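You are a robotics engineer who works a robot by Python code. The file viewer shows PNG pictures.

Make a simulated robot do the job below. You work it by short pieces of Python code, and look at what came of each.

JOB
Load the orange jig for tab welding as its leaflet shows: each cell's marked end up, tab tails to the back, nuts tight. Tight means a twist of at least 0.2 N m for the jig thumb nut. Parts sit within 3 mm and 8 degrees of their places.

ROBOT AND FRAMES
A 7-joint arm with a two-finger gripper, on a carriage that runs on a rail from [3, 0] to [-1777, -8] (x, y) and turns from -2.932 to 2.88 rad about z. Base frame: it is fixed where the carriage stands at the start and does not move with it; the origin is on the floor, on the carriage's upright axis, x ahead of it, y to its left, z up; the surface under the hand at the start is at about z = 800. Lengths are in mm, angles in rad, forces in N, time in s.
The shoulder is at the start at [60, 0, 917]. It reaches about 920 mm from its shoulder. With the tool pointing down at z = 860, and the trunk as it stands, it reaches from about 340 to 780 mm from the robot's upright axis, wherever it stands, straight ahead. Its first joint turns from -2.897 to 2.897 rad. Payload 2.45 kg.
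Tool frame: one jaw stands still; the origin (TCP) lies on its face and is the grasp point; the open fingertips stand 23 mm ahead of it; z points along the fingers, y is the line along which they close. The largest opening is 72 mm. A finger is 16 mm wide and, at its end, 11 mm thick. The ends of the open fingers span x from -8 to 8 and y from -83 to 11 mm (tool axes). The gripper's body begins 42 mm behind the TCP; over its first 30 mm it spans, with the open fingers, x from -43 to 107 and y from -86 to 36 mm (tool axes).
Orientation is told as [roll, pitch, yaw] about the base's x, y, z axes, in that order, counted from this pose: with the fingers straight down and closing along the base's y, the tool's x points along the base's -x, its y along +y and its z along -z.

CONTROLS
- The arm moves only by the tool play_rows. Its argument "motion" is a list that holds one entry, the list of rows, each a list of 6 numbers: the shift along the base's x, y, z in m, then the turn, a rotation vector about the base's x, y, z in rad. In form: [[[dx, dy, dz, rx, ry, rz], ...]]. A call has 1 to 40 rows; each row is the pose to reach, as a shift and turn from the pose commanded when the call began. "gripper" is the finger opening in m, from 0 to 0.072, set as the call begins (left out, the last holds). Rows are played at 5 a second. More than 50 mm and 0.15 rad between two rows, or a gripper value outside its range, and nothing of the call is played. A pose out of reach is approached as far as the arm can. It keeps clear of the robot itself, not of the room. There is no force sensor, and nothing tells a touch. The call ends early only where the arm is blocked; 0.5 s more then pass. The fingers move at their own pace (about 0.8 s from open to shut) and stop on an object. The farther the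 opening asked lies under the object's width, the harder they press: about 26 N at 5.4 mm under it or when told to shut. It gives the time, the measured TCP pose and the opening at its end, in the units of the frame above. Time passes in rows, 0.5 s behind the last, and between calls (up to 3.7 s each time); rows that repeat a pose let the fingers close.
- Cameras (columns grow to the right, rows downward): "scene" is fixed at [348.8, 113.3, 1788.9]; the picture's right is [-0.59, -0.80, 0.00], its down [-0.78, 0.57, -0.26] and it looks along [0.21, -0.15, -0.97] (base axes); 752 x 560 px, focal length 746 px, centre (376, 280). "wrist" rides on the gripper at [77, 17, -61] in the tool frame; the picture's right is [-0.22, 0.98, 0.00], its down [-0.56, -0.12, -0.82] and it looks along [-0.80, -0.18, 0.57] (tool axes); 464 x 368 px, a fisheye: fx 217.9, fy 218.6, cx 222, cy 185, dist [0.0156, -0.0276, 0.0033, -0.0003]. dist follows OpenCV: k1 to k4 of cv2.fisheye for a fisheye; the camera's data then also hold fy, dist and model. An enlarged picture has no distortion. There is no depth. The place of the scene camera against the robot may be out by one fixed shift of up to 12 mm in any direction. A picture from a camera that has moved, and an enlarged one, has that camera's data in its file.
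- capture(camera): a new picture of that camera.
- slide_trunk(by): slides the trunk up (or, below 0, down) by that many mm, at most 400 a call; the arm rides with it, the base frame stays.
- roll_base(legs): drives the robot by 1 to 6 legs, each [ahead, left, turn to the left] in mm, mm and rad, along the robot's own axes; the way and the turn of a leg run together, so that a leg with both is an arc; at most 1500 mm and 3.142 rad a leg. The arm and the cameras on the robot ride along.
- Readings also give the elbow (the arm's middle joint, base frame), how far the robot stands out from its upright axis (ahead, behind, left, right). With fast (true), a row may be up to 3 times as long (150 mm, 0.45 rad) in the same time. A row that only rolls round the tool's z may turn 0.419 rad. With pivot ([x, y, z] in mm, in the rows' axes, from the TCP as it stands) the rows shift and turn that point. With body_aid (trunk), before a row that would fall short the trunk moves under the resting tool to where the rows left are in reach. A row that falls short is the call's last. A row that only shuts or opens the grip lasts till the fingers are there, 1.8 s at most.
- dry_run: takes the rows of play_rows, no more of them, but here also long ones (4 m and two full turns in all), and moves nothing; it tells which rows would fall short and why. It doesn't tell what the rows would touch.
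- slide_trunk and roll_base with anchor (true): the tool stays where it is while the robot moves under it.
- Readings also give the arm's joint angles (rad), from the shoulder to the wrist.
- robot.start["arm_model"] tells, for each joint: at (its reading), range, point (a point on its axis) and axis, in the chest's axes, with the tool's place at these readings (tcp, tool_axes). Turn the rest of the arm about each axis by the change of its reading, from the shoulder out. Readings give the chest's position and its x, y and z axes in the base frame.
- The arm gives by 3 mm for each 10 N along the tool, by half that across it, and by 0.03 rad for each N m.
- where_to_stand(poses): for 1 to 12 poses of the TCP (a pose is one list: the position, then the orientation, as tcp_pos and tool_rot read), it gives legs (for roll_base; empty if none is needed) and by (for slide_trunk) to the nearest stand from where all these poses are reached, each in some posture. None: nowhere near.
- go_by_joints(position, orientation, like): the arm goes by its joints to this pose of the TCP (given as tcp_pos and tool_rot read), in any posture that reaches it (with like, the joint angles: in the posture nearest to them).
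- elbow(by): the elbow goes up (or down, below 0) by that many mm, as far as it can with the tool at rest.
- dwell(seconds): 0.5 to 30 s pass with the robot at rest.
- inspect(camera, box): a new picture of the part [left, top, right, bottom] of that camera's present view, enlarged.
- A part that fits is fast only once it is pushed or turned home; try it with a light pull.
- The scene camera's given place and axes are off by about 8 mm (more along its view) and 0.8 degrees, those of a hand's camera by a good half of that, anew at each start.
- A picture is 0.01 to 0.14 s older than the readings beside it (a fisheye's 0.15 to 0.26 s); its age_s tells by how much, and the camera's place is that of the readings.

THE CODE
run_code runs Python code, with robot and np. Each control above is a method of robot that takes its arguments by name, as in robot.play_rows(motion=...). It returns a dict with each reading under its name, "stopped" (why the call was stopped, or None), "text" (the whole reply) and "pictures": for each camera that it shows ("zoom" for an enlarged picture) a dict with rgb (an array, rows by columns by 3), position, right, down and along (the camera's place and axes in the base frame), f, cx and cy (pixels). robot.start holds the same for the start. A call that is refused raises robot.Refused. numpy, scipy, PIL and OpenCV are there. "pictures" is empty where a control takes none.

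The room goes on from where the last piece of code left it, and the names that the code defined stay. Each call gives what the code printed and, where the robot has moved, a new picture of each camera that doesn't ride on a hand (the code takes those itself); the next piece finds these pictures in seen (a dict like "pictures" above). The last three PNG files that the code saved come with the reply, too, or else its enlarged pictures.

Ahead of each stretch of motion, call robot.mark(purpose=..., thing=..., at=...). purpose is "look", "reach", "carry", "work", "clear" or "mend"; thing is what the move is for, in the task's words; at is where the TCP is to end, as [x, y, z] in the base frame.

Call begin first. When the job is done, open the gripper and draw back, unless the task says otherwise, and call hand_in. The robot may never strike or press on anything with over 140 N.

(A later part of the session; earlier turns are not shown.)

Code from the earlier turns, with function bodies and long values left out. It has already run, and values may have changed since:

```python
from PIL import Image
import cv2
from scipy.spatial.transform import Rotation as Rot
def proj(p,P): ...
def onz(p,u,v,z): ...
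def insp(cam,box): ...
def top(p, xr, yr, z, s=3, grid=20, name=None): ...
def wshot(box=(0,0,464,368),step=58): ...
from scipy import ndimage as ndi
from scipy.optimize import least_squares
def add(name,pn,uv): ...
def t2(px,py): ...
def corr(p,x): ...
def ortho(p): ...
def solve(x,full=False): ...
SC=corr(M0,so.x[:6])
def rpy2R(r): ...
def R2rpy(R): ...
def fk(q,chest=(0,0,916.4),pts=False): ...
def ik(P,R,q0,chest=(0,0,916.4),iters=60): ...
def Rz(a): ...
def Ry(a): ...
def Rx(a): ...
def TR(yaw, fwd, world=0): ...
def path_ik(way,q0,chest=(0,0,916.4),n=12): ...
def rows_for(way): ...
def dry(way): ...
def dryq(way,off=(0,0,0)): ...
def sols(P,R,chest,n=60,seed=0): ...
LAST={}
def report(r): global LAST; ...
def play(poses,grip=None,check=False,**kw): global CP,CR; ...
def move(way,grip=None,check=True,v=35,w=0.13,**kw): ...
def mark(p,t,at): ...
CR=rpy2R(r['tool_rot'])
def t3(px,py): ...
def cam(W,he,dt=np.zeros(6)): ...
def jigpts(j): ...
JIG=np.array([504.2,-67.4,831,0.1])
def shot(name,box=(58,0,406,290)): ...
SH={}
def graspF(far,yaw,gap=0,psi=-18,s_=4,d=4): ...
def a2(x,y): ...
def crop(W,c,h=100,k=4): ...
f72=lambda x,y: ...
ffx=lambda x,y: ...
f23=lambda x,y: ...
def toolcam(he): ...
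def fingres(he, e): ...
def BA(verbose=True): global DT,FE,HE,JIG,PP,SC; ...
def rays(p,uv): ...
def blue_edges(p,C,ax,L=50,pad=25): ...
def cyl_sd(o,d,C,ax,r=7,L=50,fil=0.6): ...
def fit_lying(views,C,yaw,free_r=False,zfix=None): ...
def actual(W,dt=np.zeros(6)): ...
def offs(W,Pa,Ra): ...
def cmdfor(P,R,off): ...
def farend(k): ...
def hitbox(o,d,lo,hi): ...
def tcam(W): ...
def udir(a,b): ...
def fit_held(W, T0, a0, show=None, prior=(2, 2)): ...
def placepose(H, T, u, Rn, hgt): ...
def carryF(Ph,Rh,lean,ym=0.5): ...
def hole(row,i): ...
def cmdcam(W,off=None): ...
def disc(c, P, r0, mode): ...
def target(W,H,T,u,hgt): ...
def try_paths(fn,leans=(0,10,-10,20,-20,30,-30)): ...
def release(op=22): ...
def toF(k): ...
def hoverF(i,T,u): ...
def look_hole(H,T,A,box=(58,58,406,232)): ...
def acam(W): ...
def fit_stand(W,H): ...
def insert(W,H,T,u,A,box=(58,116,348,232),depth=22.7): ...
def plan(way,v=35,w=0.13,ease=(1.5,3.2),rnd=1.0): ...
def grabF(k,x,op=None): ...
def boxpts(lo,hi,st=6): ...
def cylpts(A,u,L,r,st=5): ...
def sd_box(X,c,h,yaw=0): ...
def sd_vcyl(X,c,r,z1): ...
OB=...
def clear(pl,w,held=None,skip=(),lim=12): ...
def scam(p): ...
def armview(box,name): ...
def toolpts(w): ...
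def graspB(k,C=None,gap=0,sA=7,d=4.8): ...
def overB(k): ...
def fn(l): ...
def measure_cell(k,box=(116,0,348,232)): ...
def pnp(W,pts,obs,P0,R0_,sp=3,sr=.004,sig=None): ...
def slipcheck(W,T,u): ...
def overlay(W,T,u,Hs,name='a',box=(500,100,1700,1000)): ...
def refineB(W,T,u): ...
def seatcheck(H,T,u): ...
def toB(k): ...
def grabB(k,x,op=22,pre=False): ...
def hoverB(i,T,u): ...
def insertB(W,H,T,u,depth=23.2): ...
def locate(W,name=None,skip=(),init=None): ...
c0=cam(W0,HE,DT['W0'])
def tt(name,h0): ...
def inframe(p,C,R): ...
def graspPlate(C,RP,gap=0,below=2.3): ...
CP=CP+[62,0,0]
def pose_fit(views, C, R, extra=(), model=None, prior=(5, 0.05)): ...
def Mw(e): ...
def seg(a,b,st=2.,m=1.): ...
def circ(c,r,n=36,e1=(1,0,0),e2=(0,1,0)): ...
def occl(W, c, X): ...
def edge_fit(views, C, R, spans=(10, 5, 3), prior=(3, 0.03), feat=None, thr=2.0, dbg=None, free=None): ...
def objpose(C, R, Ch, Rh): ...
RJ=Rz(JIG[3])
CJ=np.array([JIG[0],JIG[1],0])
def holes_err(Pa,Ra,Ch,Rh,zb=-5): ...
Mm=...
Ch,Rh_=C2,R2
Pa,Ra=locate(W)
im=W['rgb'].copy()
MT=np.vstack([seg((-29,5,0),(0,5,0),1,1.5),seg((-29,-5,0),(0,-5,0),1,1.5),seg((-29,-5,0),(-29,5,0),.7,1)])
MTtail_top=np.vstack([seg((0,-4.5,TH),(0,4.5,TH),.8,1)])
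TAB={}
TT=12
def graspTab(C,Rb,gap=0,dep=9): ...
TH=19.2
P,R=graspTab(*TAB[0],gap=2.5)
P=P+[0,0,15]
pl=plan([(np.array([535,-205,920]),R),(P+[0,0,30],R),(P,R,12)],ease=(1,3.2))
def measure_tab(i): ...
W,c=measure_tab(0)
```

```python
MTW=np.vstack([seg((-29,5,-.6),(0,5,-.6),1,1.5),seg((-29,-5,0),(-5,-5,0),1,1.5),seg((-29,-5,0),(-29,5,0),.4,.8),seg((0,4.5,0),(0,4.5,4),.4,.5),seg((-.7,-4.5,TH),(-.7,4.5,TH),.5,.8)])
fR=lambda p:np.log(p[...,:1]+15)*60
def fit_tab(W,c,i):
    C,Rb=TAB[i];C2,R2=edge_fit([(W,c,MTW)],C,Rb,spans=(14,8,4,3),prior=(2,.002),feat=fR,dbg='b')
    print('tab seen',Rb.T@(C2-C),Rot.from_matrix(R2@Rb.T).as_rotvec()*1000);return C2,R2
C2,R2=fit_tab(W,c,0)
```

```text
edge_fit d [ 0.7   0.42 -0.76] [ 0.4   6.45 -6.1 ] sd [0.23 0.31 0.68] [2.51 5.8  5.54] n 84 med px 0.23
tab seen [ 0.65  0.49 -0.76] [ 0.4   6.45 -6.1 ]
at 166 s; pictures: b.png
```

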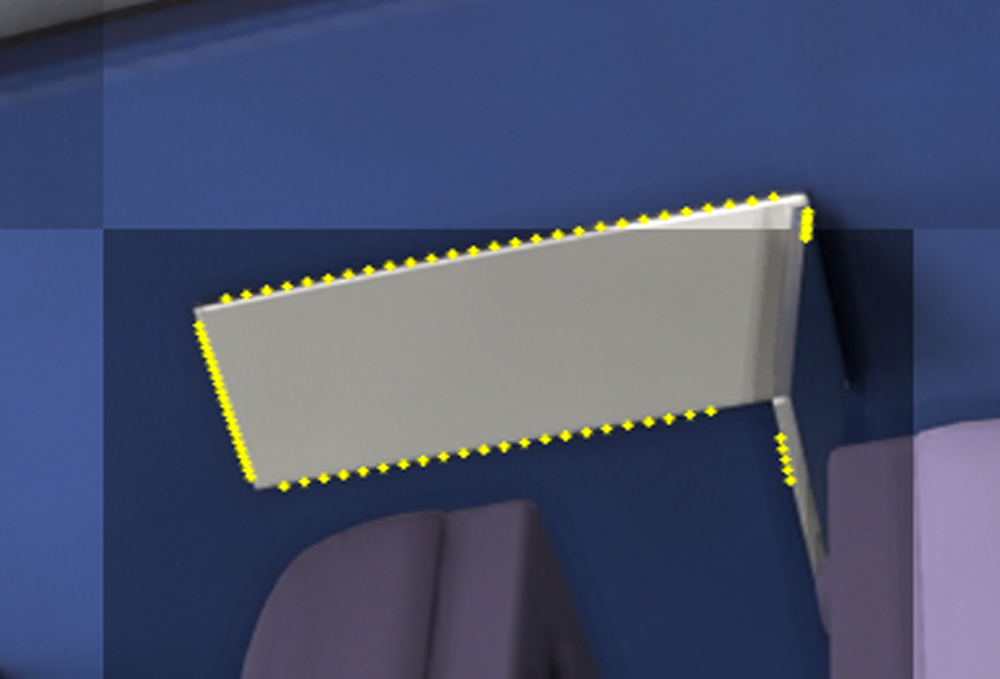

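```python
def win(i): return CJ+RJ@[0,64-32*i,0]+[0,0,865.2]
def grabTab(i,C2,R2,op=None):
    Rb=Rz(-6.1+0.5*(Rot.from_matrix(R2).as_euler('ZXY',degrees=True)[0]+6.1));C=C2.copy();C[2]=(C2[2]+805.6)/2
    P,R=graspTab(C,Rb,gap=0.5)
    mark('reach','tab',P)
    move([(P+Rb@[1.5,0,8],R,7),(P,R,5)],grip=op,check=False)
    play([(CP,CR)],grip=0)
    G=shot('tg',(174,58,290,174))
    return edge_fit([(G,tcam(G),MTW)],R.T@(C-P)+[0,.3,0],R.T@Rb,spans=(14,8,4,3),prior=(2,.01),feat=fR,dbg='b')
Ch,Rh_=grabTab(0,C2,R2);print(Ch,Rot.from_matrix(Rx(TT)@TR(-90,0)@Rh_).as_rotvec()*1000)
```

```text
t 167.2 stop None tcp [ 541.4 -251.8  836. ] dP [ 1.27 -1.15 -1.92] dR(mrad) [-0.65 -1.9   3.89] grip 9.7 
  q [0.57 0.87 0.04 1.63 0.01 0.87 0.72] elb [339.2, -179.0, 1247.1] chest [-3.5, 0.1, 1017.9]
t 168.0 stop None tcp [ 539.5 -251.3  837.2] dP [-0.63 -0.65 -0.72] dR(mrad) [-0.65 -1.9   3.89] grip 0.7 
  q [0.57 0.87 0.04 1.63 0.01 0.87 0.72] elb [339.5, -179.9, 1251.1] chest [-3.4, 0.1, 1017.9]
cam-derived dP [ 0.93 -0.29 -1.26] dR [-1.22 -1.48  6.41]
edge_fit d [ 0.77  0.38 -2.57] [16.85 26.89  3.27] sd [0.78 0.28 0.96] [18.3  19.65 13.12] n 59 med px 0.07
[-1.35  0.18 30.41] [26.89 17.17  0.31]
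at 168 s; pictures: scene, b.png
```

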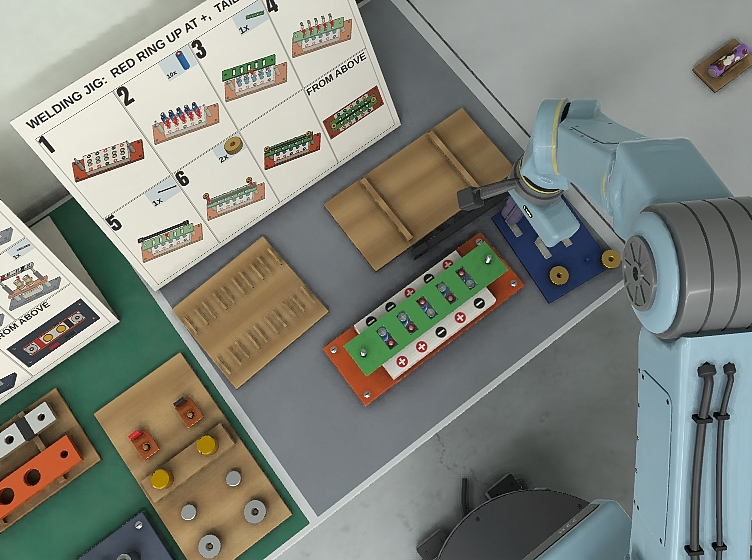

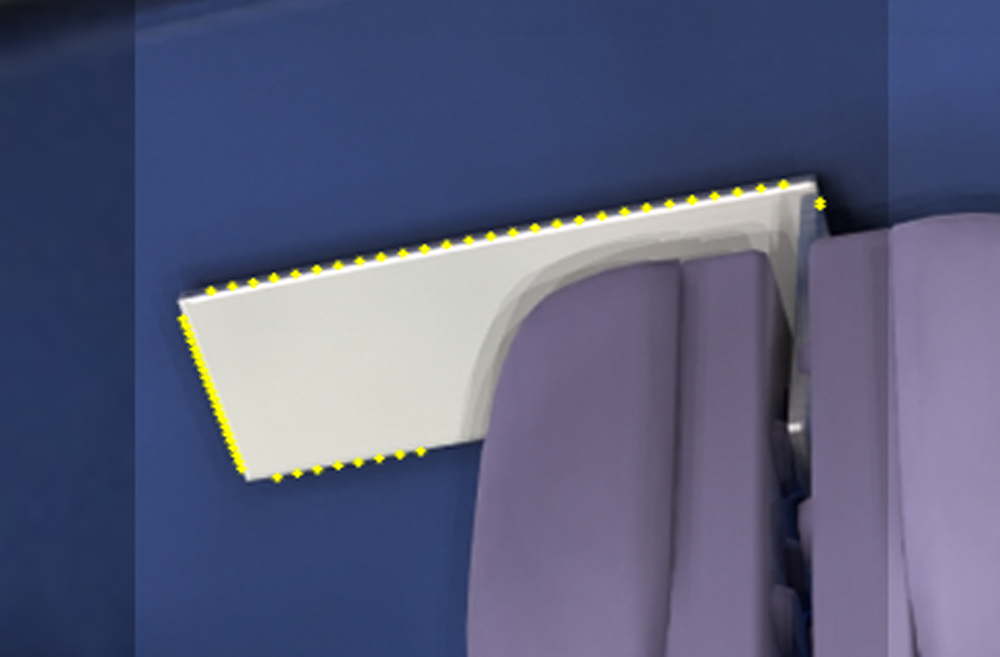

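```python
def edge_fit(views,C,R,spans=(10,5,3),prior=(3,.03),feat=None,thr=2.0,dbg=None,x0=None):
    x=np.zeros(6) if x0 is None else np.array(x0,float);pr=np.r_[np.ones(3)*prior[0],np.ones(3)*prior[1]]
    for sp in spans:
        Rr=Rot.from_rotvec(x[3:]).as_matrix()@R;D=[]
        for W,c,M in views:
            X=C+x[:3]+M[:,:3]@Rr.T;uv=proj(c,X);t=proj(c,X+0.2*M[:,3:]@Rr.T)-uv;t/=np.linalg.norm(t,axis=1)[:,None];nn=np.c_[-t[:,1],t[:,0]]
            Hh,Ww=c['rgb'].shape[:2];ok=(uv[:,0]>15)&(uv[:,1]>15)&(uv[:,0]<Ww-15)&(uv[:,1]<Hh-15)
            if W is not None: ok&=~occl(W,c,X)
            s_=np.arange(-sp-2,sp+2.01,.25);pr_=0
            for a in(-2,-1,0,1,2):
                g=(uv[:,None]+a*t[:,None]+s_[None,:,None]*nn[:,None]).astype(np.float32)
                pr_=pr_+cv2.remap(c['rgb'],g[...,0],g[...,1],cv2.INTER_LINEAR).astype(float)/5
            if feat: pr_=feat(pr_)
            dg=np.linalg.norm(ndi.gaussian_filter1d(pr_,3.2,axis=1,order=1),axis=2)*4
            dg=dg*np.exp(-.5*(s_/sp)**2)[None]**(1 if sp>3 else .3);dg[:,:8]=0;dg[:,-8:]=0
            i=dg.argmax(1);ok&=(dg.max(1)>thr)&(i>8)&(i<len(s_)-9)
            D.append((c,M[ok,:3],(uv+s_[i][:,None]*nn)[ok],nn[ok]))
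        cc=max(sp/5,.8)
        def raw(y):
            Rr=Rot.from_rotvec(y[3:]).as_matrix()@R
            return np.concatenate([((proj(c,C+y[:3]+M@Rr.T)-q)*nn).sum(1) for c,M,q,nn in D])
        def f(y):
            r=raw(y);return np.r_[np.sign(r)*cc*np.sqrt(np.log1p((r/cc)**2))/1.5,y/pr]
        o=least_squares(f,x,x_scale=[1,1,1,.01,.01,.01]);x=o.x
    Rr=Rot.from_rotvec(x[3:]).as_matrix()@R
    sd=np.sqrt(np.diag(np.linalg.inv(o.jac.T@o.jac)))
    print('edge_fit d',x[:3],x[3:]*1000,'sd',sd[:3],sd[3:]*1000,'n',len(o.fun)-6,'med px',np.median(np.abs(raw(x))).round(2))
    if dbg:
        for j,(c,M,q,nn) in enumerate(D[:len(dbg)]):
            im=c['rgb'].copy();uu=proj(c,C+x[:3]+M@Rr.T)
            for a in uu: cv2.circle(im,(int(round(a[0]*4)),int(round(a[1]*4))),3,(255,255,0),-1,cv2.LINE_AA,2)
            lo=np.maximum(uu.min(0)-70,0).astype(int);hi=(uu.max(0)+70).astype(int);im=im[lo[1]:hi[1],lo[0]:hi[0]]
            k=min(2.5,1000/max(im.shape[:2]));Image.fromarray(cv2.resize(im,None,fx=k,fy=k,interpolation=cv2.INTER_CUBIC) if k>1 else im).save(dbg[j]+'.png')
    return C+x[:3],Rr
Pn,Rn=graspTab(np.zeros(3),np.eye(3));CT0=Rn.T@(-Pn);RT0=Rn.T
MTH=np.vstack([seg((-29,5,-.3),(0,5,-.3),1,1.5),seg((-29,-5,0),(-5,-5,0),1,1.5),seg((-29,-5,0),(-29,5,0),.4,.8),seg((0,4.5,0),(0,4.5,4),.4,.5)])
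def held_tab(W,x0=None,feat=None,dbg='b'):
    C,R=edge_fit([(W,tcam(W),MTH)],CT0,RT0,spans=(14,8,4,3) if x0 is None else (5,3),prior=(np.array([1.5,.2,1.5]),np.array([.006,.008,.008])),feat=feat,dbg=dbg,x0=x0)
    return C,R,np.r_[C-CT0,Rot.from_matrix(R@RT0.T).as_rotvec()]
Ch,Rh_,xh=held_tab(SH['tg'],dbg='c')
def tabpts(Ch,Rh): return Ch+np.vstack([boxpts([-29,-5,-.7],[0,5,0],3),boxpts([-.7,-4.5,0],[0,4.5,TH],3)])@Rh.T
TAILS=[]
OB['tails']=lambda X:np.minimum.reduce([sd_box(X,win(i)+RJ@[14,0,7],[1,5,7.5]) for i in TAILS]+[np.full(len(X),99.)])
def hoverTab(j,Ch,Rh,xh):
    Pt,Rt=objpose(win(j)+RJ@[14.5,0,3.5],RJ,Ch,Rh)
    up=CP+[0,0,35];hi=Pt[2]+30
    way=[(up,CR,20),(np.array([max(CP[0],535)+8,-205,hi-3]),Rt),(Pt+[12,-12,30],Rt),(Pt+[1,0,14],Rt,20),(Pt,Rt,8)]
    pl=plan(way);o=clear(pl,1,tabpts(Ch,Rh),skip=('blue',))
    assert o[('held','posts')][0]>6 and o[('held','tails')][0]>4 and o[('held','gplate')][0]>1.5
    mark('carry','tab',Pt-[0,0,8.5]);play(pl,check=True)
    W=shot('th',(58,0,348,232));return W
W=hoverTab(0,Ch,Rh_,xh)
Image.fromarray(W['rgb'][0:1160,290:1740]).save('a.png')
Ch,Rh_,xh=held_tab(W,xh)
```

```text
edge_fit d [ 0.56 -0.06 -2.3 ] [ 3.97  1.42 -4.53] sd [0.32 0.16 0.39] [5.27 7.27 5.05] n 59 med px 0.2
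clearance {('fing', 'bar'): (10.4, 0), ('fing', 'gplate'): (9.6, 14), ('held', 'table'): (8.3, 0), ('held', 'cells'): (9.0, 14), ('held', 'gplate'): (2.8, 14)} rows 15
t 171.1 stop None tcp [513.1  -7.8 899.3] dP [-0.95  0.43  0.26] dR(mrad) [-0.02  0.99 -2.9 ] grip 0.7 
  q [0.18 0.59 0.1  2.01 0.11 0.68 1.07] elb [311.4, -39.0, 1336.6] chest [-3.5, 0.2, 1017.6]
cam-derived dP [-0.82  0.99  0.34] dR [-0.68 -1.81 -3.96]
edge_fit d [ 0.25 -0.01 -1.81] [2.02 1.18 0.33] sd [0.32 0.16 0.38] [5.24 7.24 4.95] n 60 med px 0.08
at 171 s; pictures: scene, c.png, a.png, b.png
```

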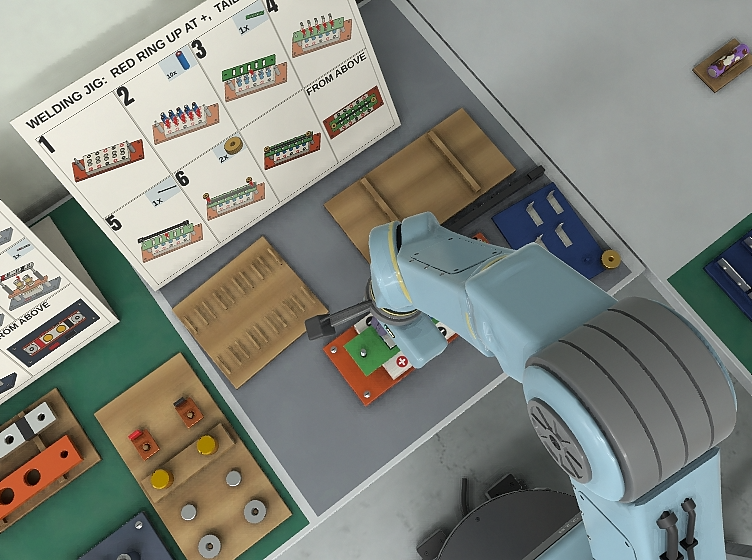

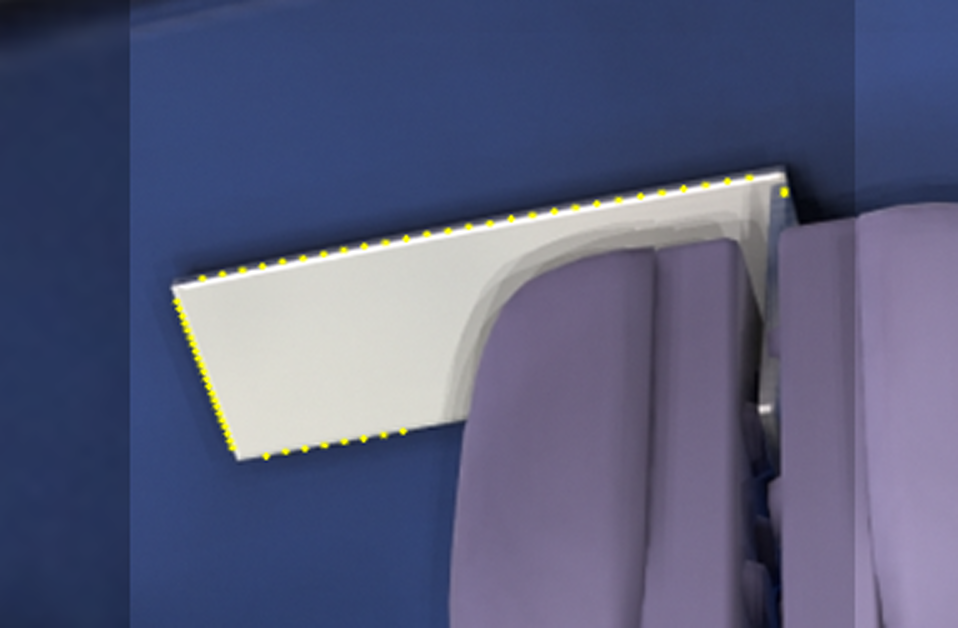

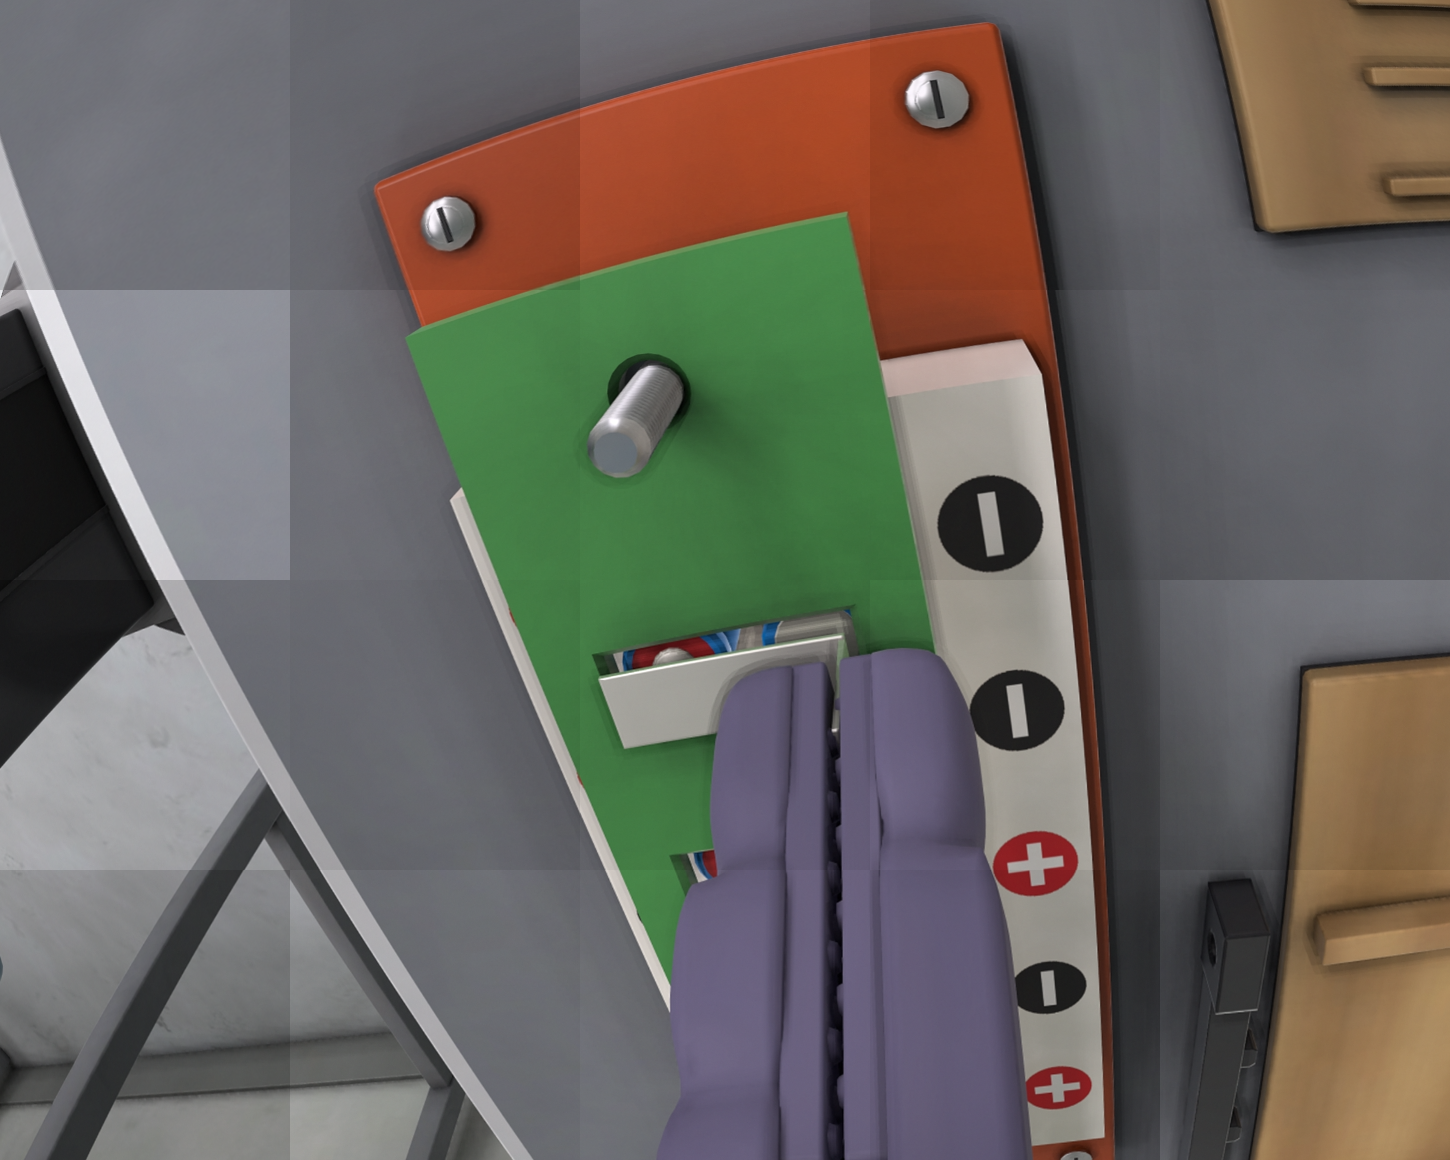

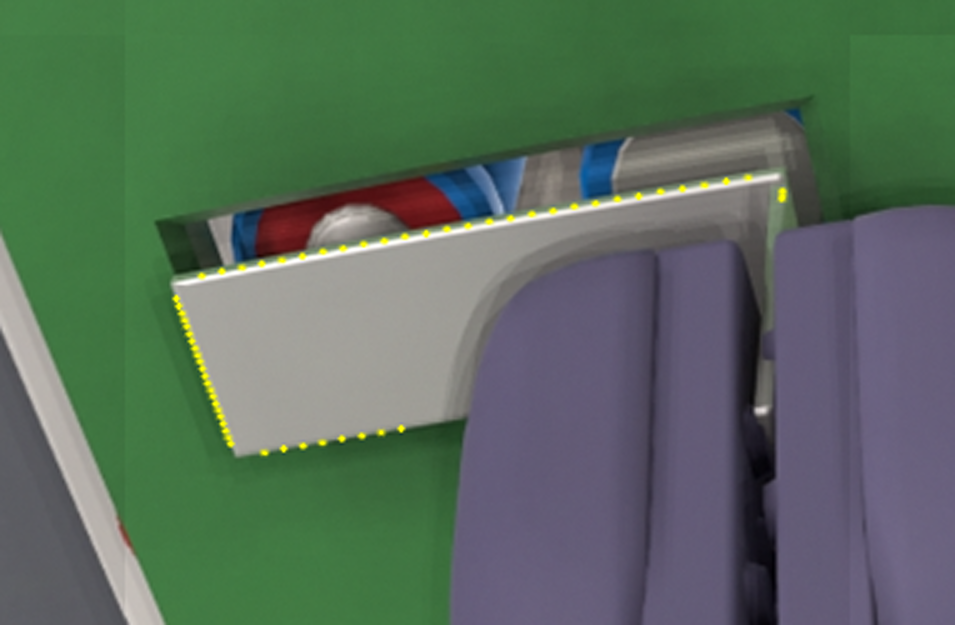

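```python
Pa,Ra=locate(W);c=acam(W)
for q in((593,654),(856,605),(670,854),(407,338),(847,218)): print(RJ.T@(onz(c,*a2(*q),865.2)-win(0)))
def taberr(W,j,Ch,Rh):
    Pa,Ra=W['act'];print('tab centre - window',RJ.T@(Pa+Ra@(Ch+Rh@[-14.5,0,0])-win(j)),'rot',Rot.from_matrix(RJ.T@Ra@Rh).as_rotvec()*1000)
taberr(W,0,Ch,Rh_)
top(inframe(c,win(0),RJ),(-30,30),(-20,55),0,s=12,grid=5,name='a');
```

```text
locate {'mb0': 0.3, 'mb1': 0.3, 'mb2': 0.1, 'mb4': 0.1, 'sc0': 0.6, 'sc2': 1.4} 
  off [-0.79  0.81  1.78] [-0.57  0.92 -2.43] sd [0.27 0.15 0.34] [2.15 3.69 1.05]
[-16.56   6.87   0.  ]
[15.55  6.77  0.  ]
[-16.54 -24.89   0.  ]
[-24.33  49.99   0.  ]
[23.48 49.93  0.  ]
tab centre - window [-0.74  0.7   4.74] rot [-0.8   0.03 -7.58]
at 171 s; pictures: a.png
```

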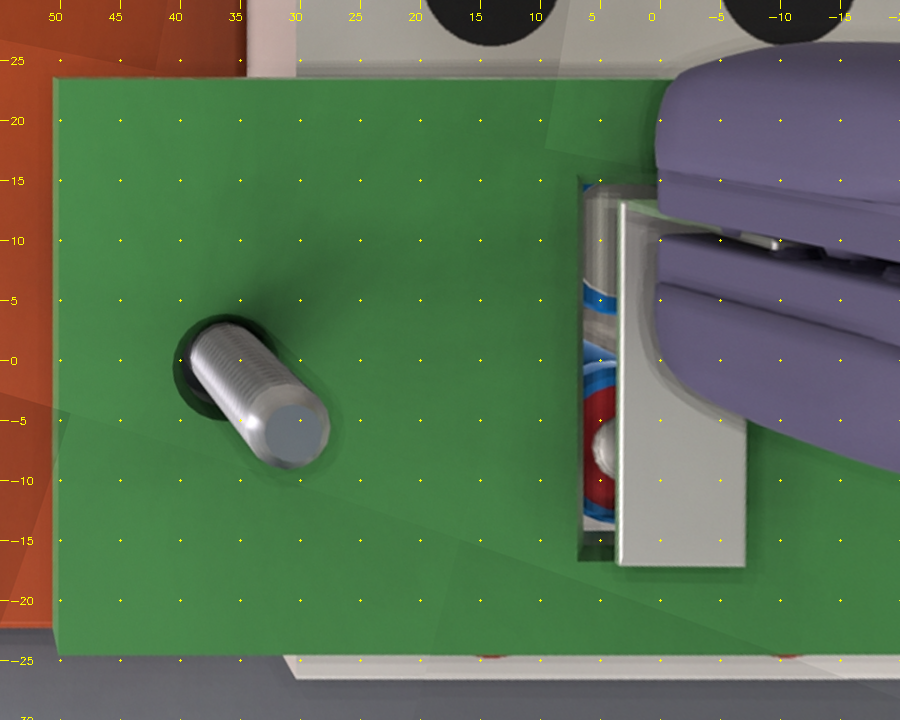

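```python
PO=np.array([-.5,.25,0])
def seatTab(W,j,Ch,Rh,xh):
    off=offs(W,*W['act'])
    P1,Rt=cmdfor(*objpose(win(j)+RJ@(PO+[14.5,0,2]),RJ,Ch,Rh),off)
    move([(P1,Rt,2),(P1-[0,0,6.6],Rt,3)],check=False)
    W=shot('ts',(116,58,348,232));locate(W);C,R,x=held_tab(W,xh,dbg=None);taberr(W,j,C,R)
    Image.fromarray(W['rgb'][450:950,750:1450]).resize((1050,750)).save('c.png');return W
W=seatTab(W,0,Ch,Rh_,xh)
```

```text
t 172.6 stop None tcp [514.8  -7.9 890.4] dP [0.47 0.69 0.7 ] dR(mrad) [-1.82  1.   -0.48] grip 0.7 
  q [0.2  0.61 0.13 2.   0.08 0.65 1.09] elb [318.3, -46.4, 1328.1] chest [-3.4, 0.2, 1017.6]
cam-derived dP [ 0.46 -1.66  0.33] dR [-2.12 -1.2  -1.8 ]
locate {'mb0': 0.0, 'sc0': 0.4, 'sc2': 0.8} 
  off [-0.84 -0.    1.69] [-0.78  0.36  0.21] sd [0.24 0.39 0.56] [3.97 3.76 2.73]
edge_fit d [ 0.99 -0.15 -2.9 ] [0.81 0.22 2.38] sd [0.33 0.17 0.4 ] [5.35 7.27 5.38] n 54 med px 0.05
tab centre - window [-0.69 -0.07 -3.5 ] rot [-1.18 -1.32  0.38]
at 173 s; pictures: scene, c.png
```

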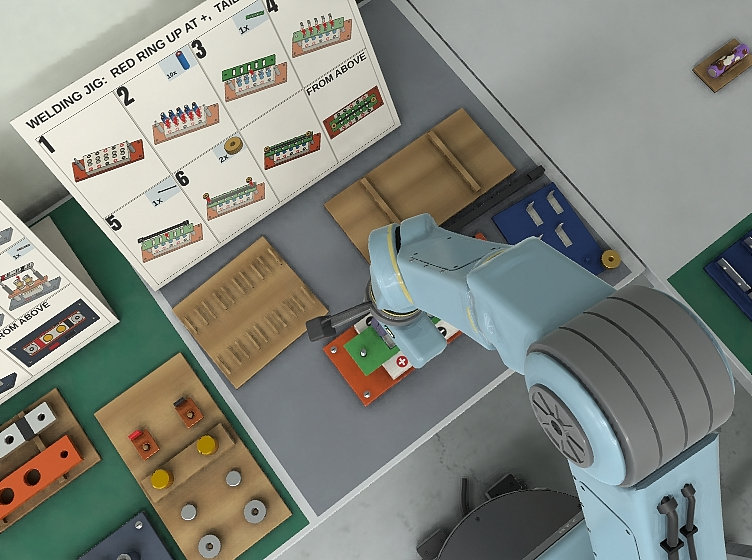

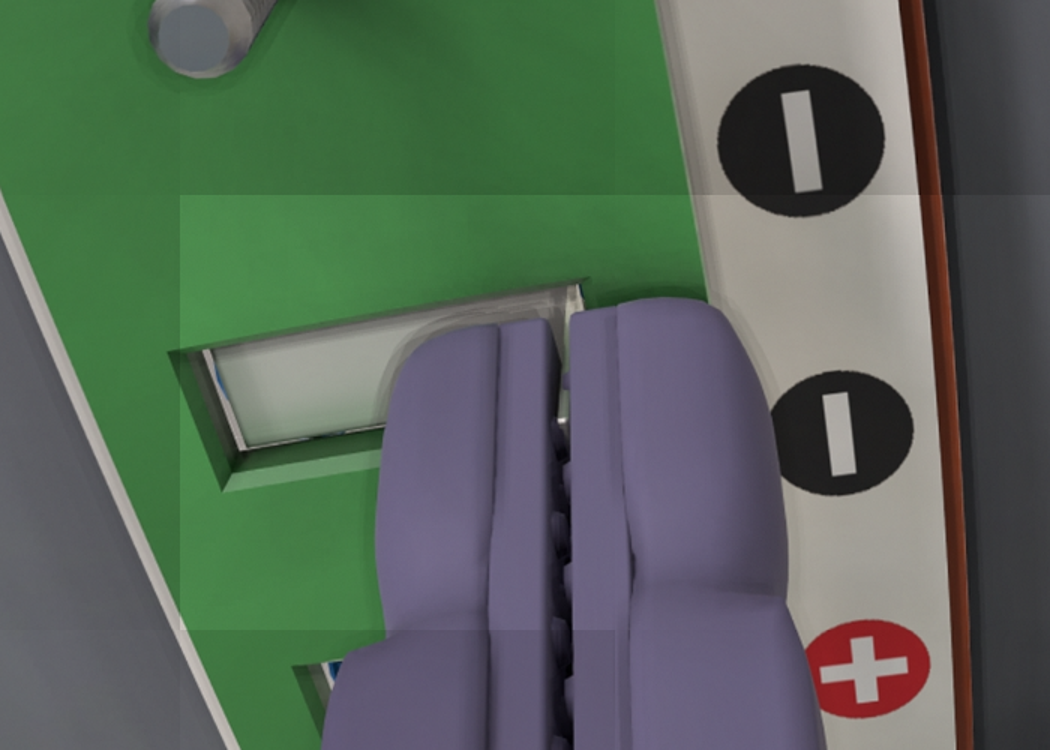

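```python
def toTab(i,j):
    mark('clear','tab',CP+[2,0,15]);play([(CP,CR)],grip=10);TAILS.append(j)
    P,R=graspTab(*TAB[i],gap=2.5);P=P+[0,0,15]
    way=[(CP+[1.5,0,3],CR,4),(CP+[4,-3,24],CR,20),(np.array([max(P[0],528),-205,922]),R),(P+[0,0,32],R),(P,R,12)]
    pl=plan(way);o=clear(pl,10,lim=15)
    assert o[('fing','posts')][0]>5 and o[('body','posts')][0]>5
    mark('reach','tab',P-[0,0,15]);play(pl,check=True)
    W,c=measure_tab(i);return fit_tab(W,c,i)
def graspTab(C,Rb,gap=0,dep=8.2):
    R=Rb@Rx(TT)@TR(-90,0);return C+Rb@[gap,0,TH-dep]-R@[0,0,23],R
Pn,Rn=graspTab(np.zeros(3),np.eye(3));CT0=Rn.T@(-Pn)+[0,0,-1]
def grabTab(i,C2,R2,op=None):
    Rb=Rz(-6.1+0.5*(Rot.from_matrix(R2).as_euler('ZXY',degrees=True)[0]+6.1));C=C2.copy();C[2]=(C2[2]+805.6)/2
    P,R=graspTab(C,Rb,gap=0.5)
    mark('reach','tab',P)
    move([(P+Rb@[1.5,0,8],R,7),(P,R,5)],grip=op,check=False)
    play([(CP,CR)],grip=0)
    G=shot('tg',(174,58,290,174));return held_tab(G,dbg='c')
C2,R2=toTab(1,0)
z=scam(insp('scene',[350,255,475,348]));Image.fromarray(z['rgb']).save('c.png')
```

```text
t 173.4 stop None tcp [514.8  -7.9 890.4] dP [0.47 0.69 0.7 ] dR(mrad) [-1.82  1.   -0.48] grip 10.1 
  q [0.2  0.61 0.13 2.   0.08 0.65 1.09] elb [318.3, -46.4, 1328.1] chest [-3.4, 0.1, 1017.6]
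clearance {('fing', 'posts'): (14.9, 6), ('fing', 'blue'): (3.9, 14), ('fing', 'cells'): (7.1, 0), ('fing', 'gplate'): (0.7, 0), ('fing', 'tails'): (-0.1, 0)} rows 15
t 176.6 stop None tcp [ 538.2 -286.1  853.6] dP [ 0.26 -1.   -0.5 ] dR(mrad) [4.05 4.49 6.31] grip 10.1 
  q [ 0.63  0.87  0.05  1.55 -0.06  0.97  0.68] elb [328.8, -196.1, 1249.5] chest [-3.5, 0.1, 1017.9]
cam-derived dP [ 1.59  0.11 -1.13] dR [2.62 0.09 4.91]
edge_fit d [0.75 0.47 1.04] [ 0.31  0.1  -1.05] sd [0.11 0.16 0.34] [1.98 1.81 1.84] n 85 med px 0.25
tab seen [0.69 0.55 1.04] [ 0.31  0.1  -1.05]
at 177 s; pictures: scene, a.png, b.png, c.png
```

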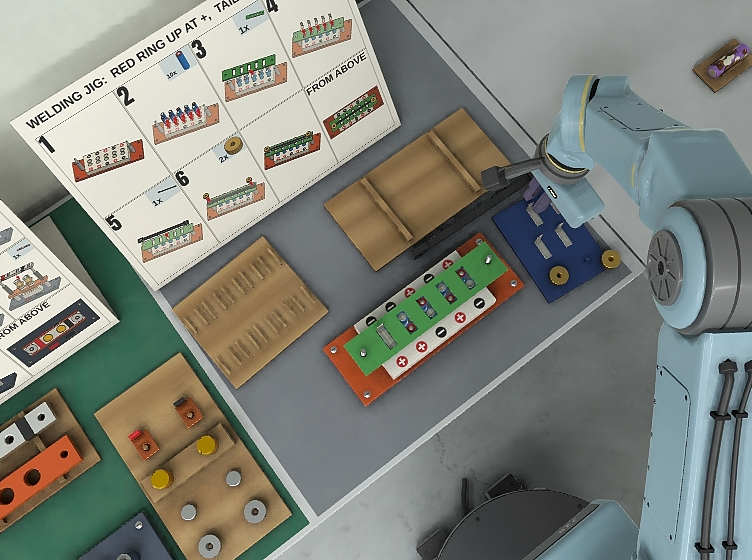

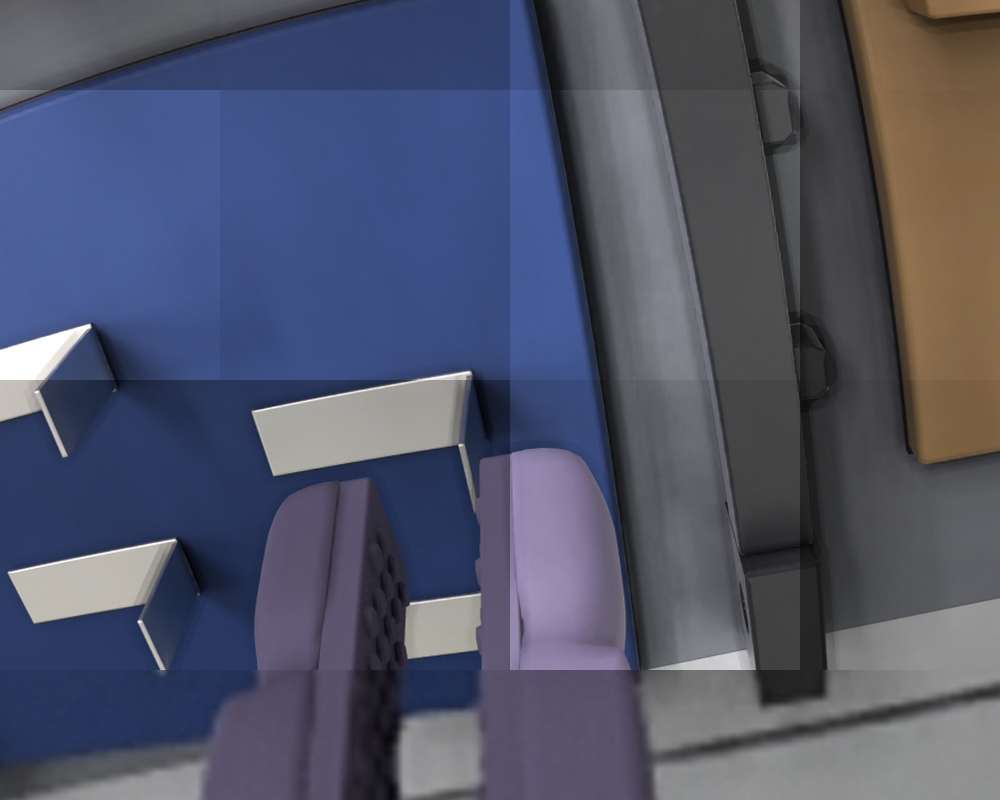

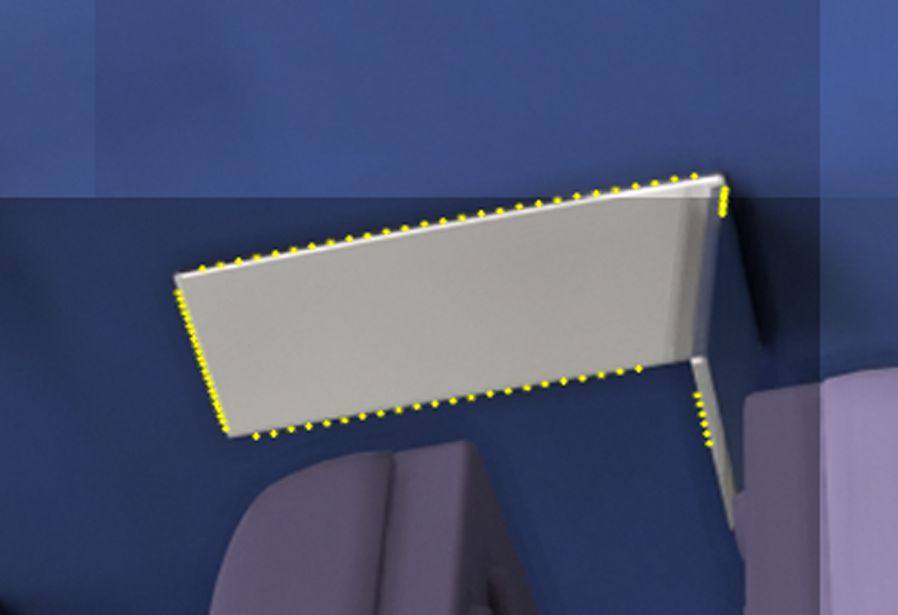

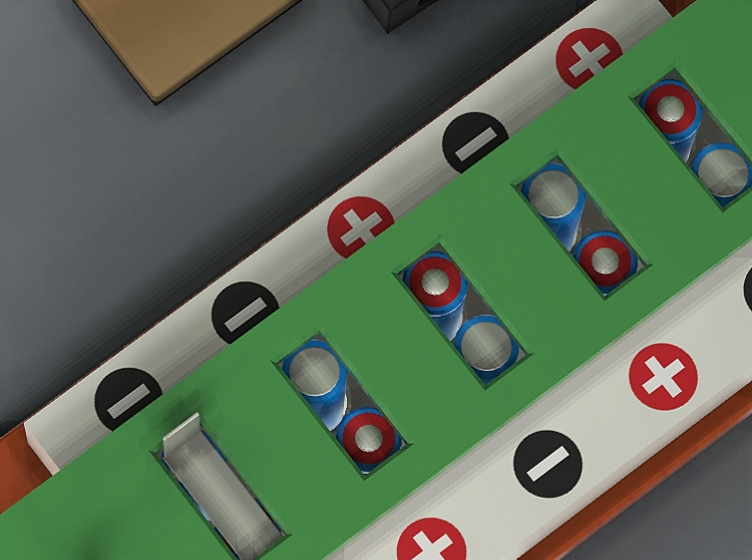

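```python
def pickhover(i,j,C2,R2):
    Ch,Rh,xh=grabTab(i,C2,R2)
    assert LAST['grip_width']<2.5
    W=hoverTab(j,Ch,Rh,xh);locate(W);Ch,Rh,xh=held_tab(W,xh);taberr(W,j,Ch,Rh)
    top(inframe(acam(W),win(j)+RJ@PO,RJ),(-30,30),(-20,45),0,s=10,grid=5,name='a')
    return W,Ch,Rh,xh
W,Ch,Rh_,xh=pickhover(1,1,C2,R2)
```

```text
t 177.9 stop None tcp [ 537.1 -285.1  838.4] dP [ 0.4  -0.68 -1.22] dR(mrad) [4.95 3.41 4.63] grip 10.1 
  q [ 0.63  0.89  0.05  1.56 -0.05  0.94  0.68] elb [332.1, -195.7, 1241.3] chest [-3.5, 0.1, 1017.9]
t 178.5 stop None tcp [ 537.2 -285.1  838.5] dP [ 0.5  -0.68 -1.12] dR(mrad) [4.74 1.47 4.21] grip 0.7 
  q [ 0.63  0.89  0.05  1.56 -0.05  0.94  0.68] elb [332.1, -195.7, 1241.3] chest [-3.4, 0.1, 1017.9]
cam-derived dP [ 1.36 -0.53 -1.17] dR [ 4.02 -1.38  3.97]
edge_fit d [ 1.69 -0.27 -1.77] [-1.49  0.63  3.22] sd [0.33 0.17 0.4 ] [5.26 7.83 5.1 ] n 56 med px 0.03
clearance {('fing', 'gplate'): (9.8, 13), ('held', 'table'): (10.0, 0), ('held', 'cells'): (9.0, 13), ('held', 'gplate'): (2.8, 13)} rows 14
t 181.5 stop None tcp [514.1 -41.6 898.9] dP [-0.5  -0.35 -0.24] dR(mrad) [5.16 3.17 0.64] grip 0.7 
  q [0.27 0.6  0.12 1.98 0.06 0.72 1.01] elb [310.9, -61.4, 1331.5] chest [-3.4, 0.1, 1017.8]
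cam-derived dP [ 1.14 -0.08 -0.2 ] dR [ 2.35  0.92 -1.52]
locate {'mb0': 0.1, 'mb1': 0.2, 'mb2': 0.2, 'mb3': 0.1, 'sc1': 0.6} 
  off [-1.12  0.13  0.23] [ 3.02  1.19 -0.66] sd [0.27 0.17 0.34] [3.18 3.95 1.16]
edge_fit d [ 0.39 -0.34 -0.08] [-1.25  2.5  -2.1 ] sd [0.28 0.1  0.33] [5.14 7.31 4.63] n 66 med px 0.23
tab centre - window [-1.22 -0.75  1.84] rot [4.9  0.29 4.6 ]
at 182 s; pictures: scene, c.png, b.png, a.png
```

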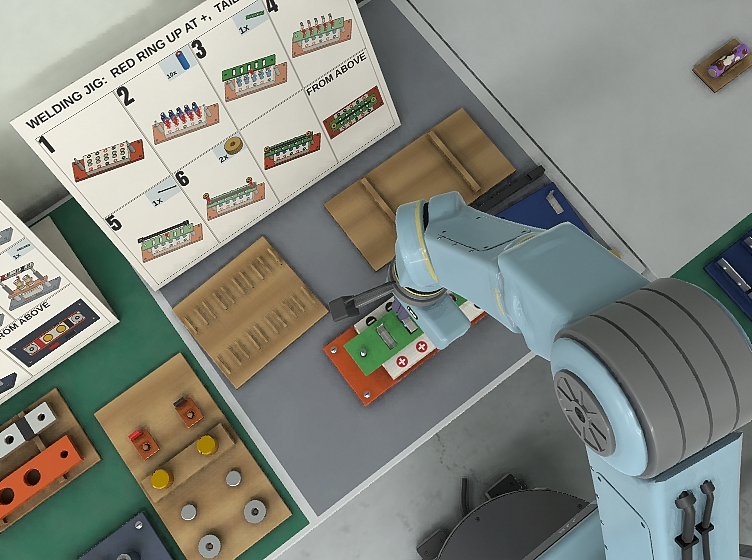

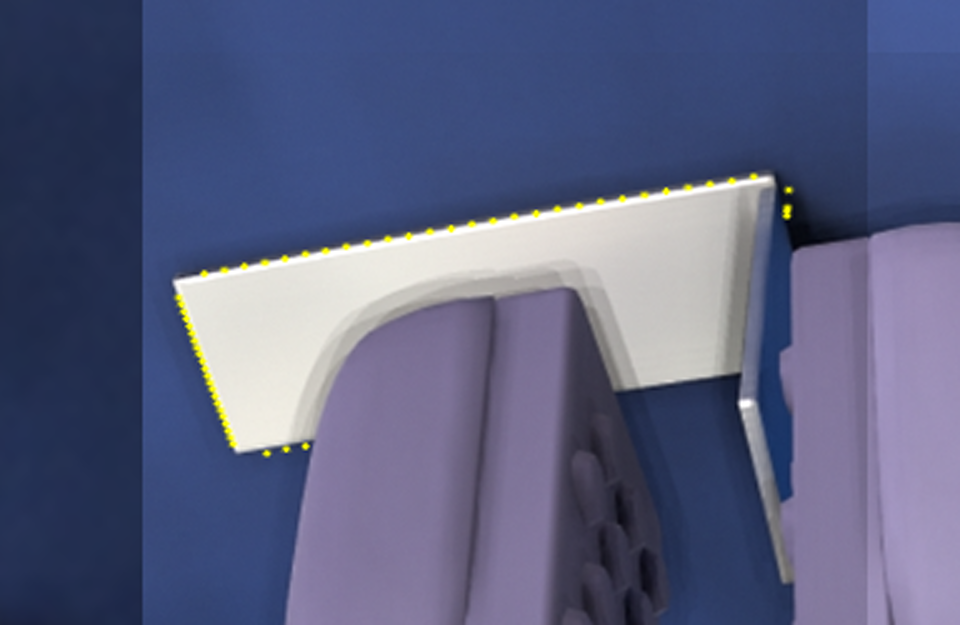

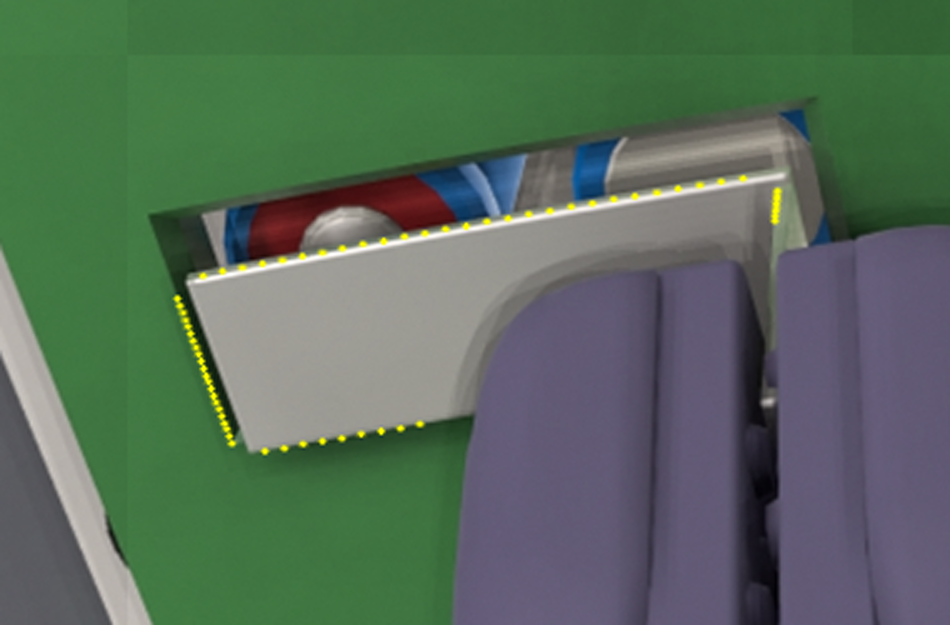

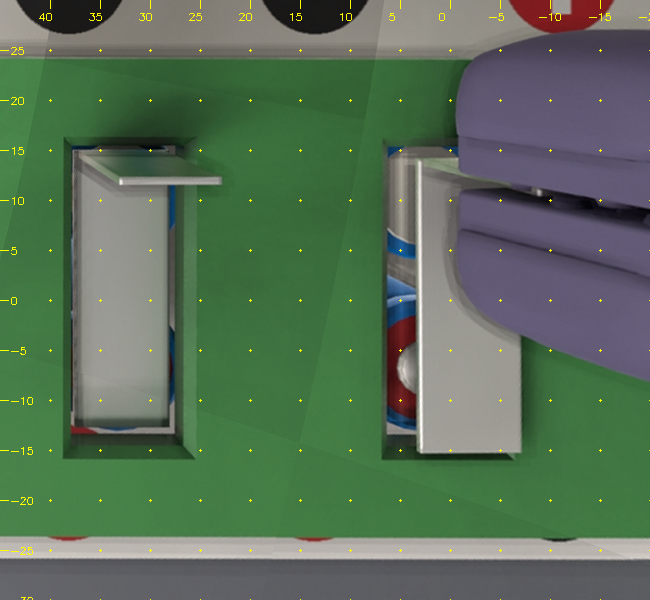

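```python
fB=lambda p:p[...,:1]
def held_tab(W,x0=None,feat=fB,dbg='b'):
    C,R=edge_fit([(W,tcam(W),MTH)],CT0,RT0,spans=(16,10,5,3),prior=(np.array([1.5,.25,1.5]),np.array([.006,.008,.008])),feat=feat,dbg=dbg,x0=x0,thr=6)
    return C,R,np.r_[C-CT0,Rot.from_matrix(R@RT0.T).as_rotvec()]
Ch,Rh_,xh=held_tab(W);taberr(W,1,Ch,Rh_)
```

```text
edge_fit d [-0.05  0.13  0.44] [ 0.86  1.23 -0.24] sd [0.37 0.19 0.45] [5.3  7.33 5.08] n 61 med px 0.14
tab centre - window [-0.75 -1.05  1.27] rot [3.63 2.75 3.22]
at 182 s; pictures: b.png
```

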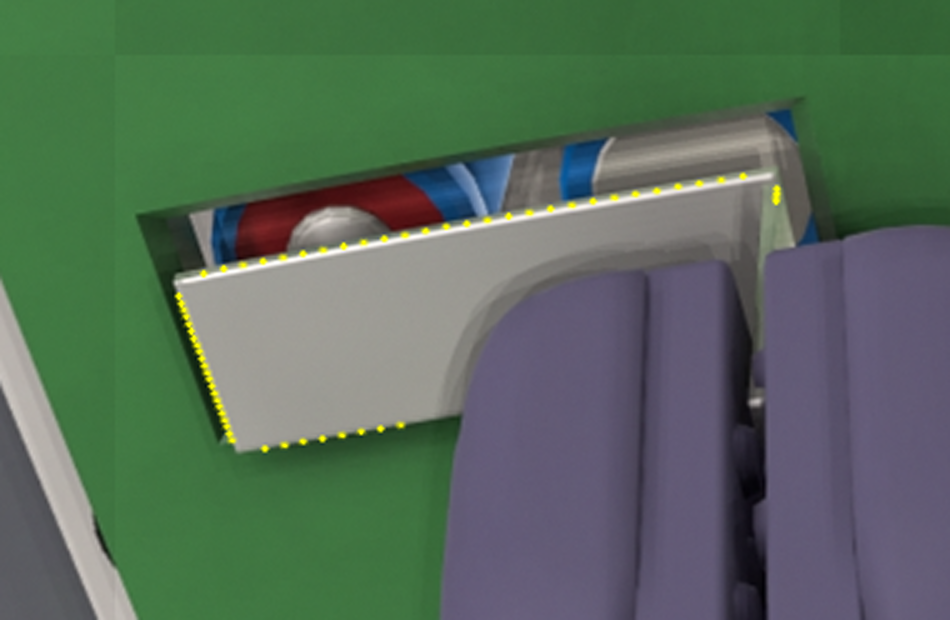

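```python
PO=np.array([-.4,.35,0])
def seatTab(W,j,Ch,Rh,xh):
    Pa,Ra=W['act'];off=offs(W,Pa,Ra);h=min(2,(Pa+Ra@(Ch+Rh@[-14.5,0,0])-win(j))[2])
    P1,Rt=cmdfor(*objpose(win(j)+RJ@(PO+[14.5,0,h]),RJ,Ch,Rh),off)
    move([(P1,Rt,1.5),(P1-[0,0,4.7+h],Rt,3)],check=False)
    W=shot('ts',(116,58,348,232));locate(W);taberr(W,j,Ch,Rh)
    im=W['rgb'].copy()
    for q in proj(tcam(W),Ch+MTH[:,:3]@Rh.T): cv2.circle(im,(int(round(q[0])),int(round(q[1]))),1,(255,255,0),-1)
    Image.fromarray(im[450:950,750:1450]).resize((1050,750)).save('c.png');return W
W=seatTab(W,1,Ch,Rh_,xh)
```

```text
t 182.8 stop None tcp [514.8 -39.7 893.4] dP [-0.04  0.08  0.17] dR(mrad) [ 1.83 -1.94  3.2 ] grip 0.7 
  q [0.26 0.61 0.12 1.99 0.07 0.69 1.02] elb [312.5, -61.4, 1328.6] chest [-3.4, 0.1, 1017.8]
cam-derived dP [ 1.87  0.84 -1.14] dR [ 3.37 -3.34  2.26]
locate {'mb0': 0.1, 'mb1': 0.1, 'sc1': 0.8} 
  off [-0.48  0.01  0.84] [ 2.3  -1.29  1.83] sd [0.26 0.2  0.52] [3.31 3.96 2.12]
tab centre - window [ 0.3   0.17 -4.13] rot [-0.73 -2.48  2.48]
at 183 s; pictures: scene, c.png
```

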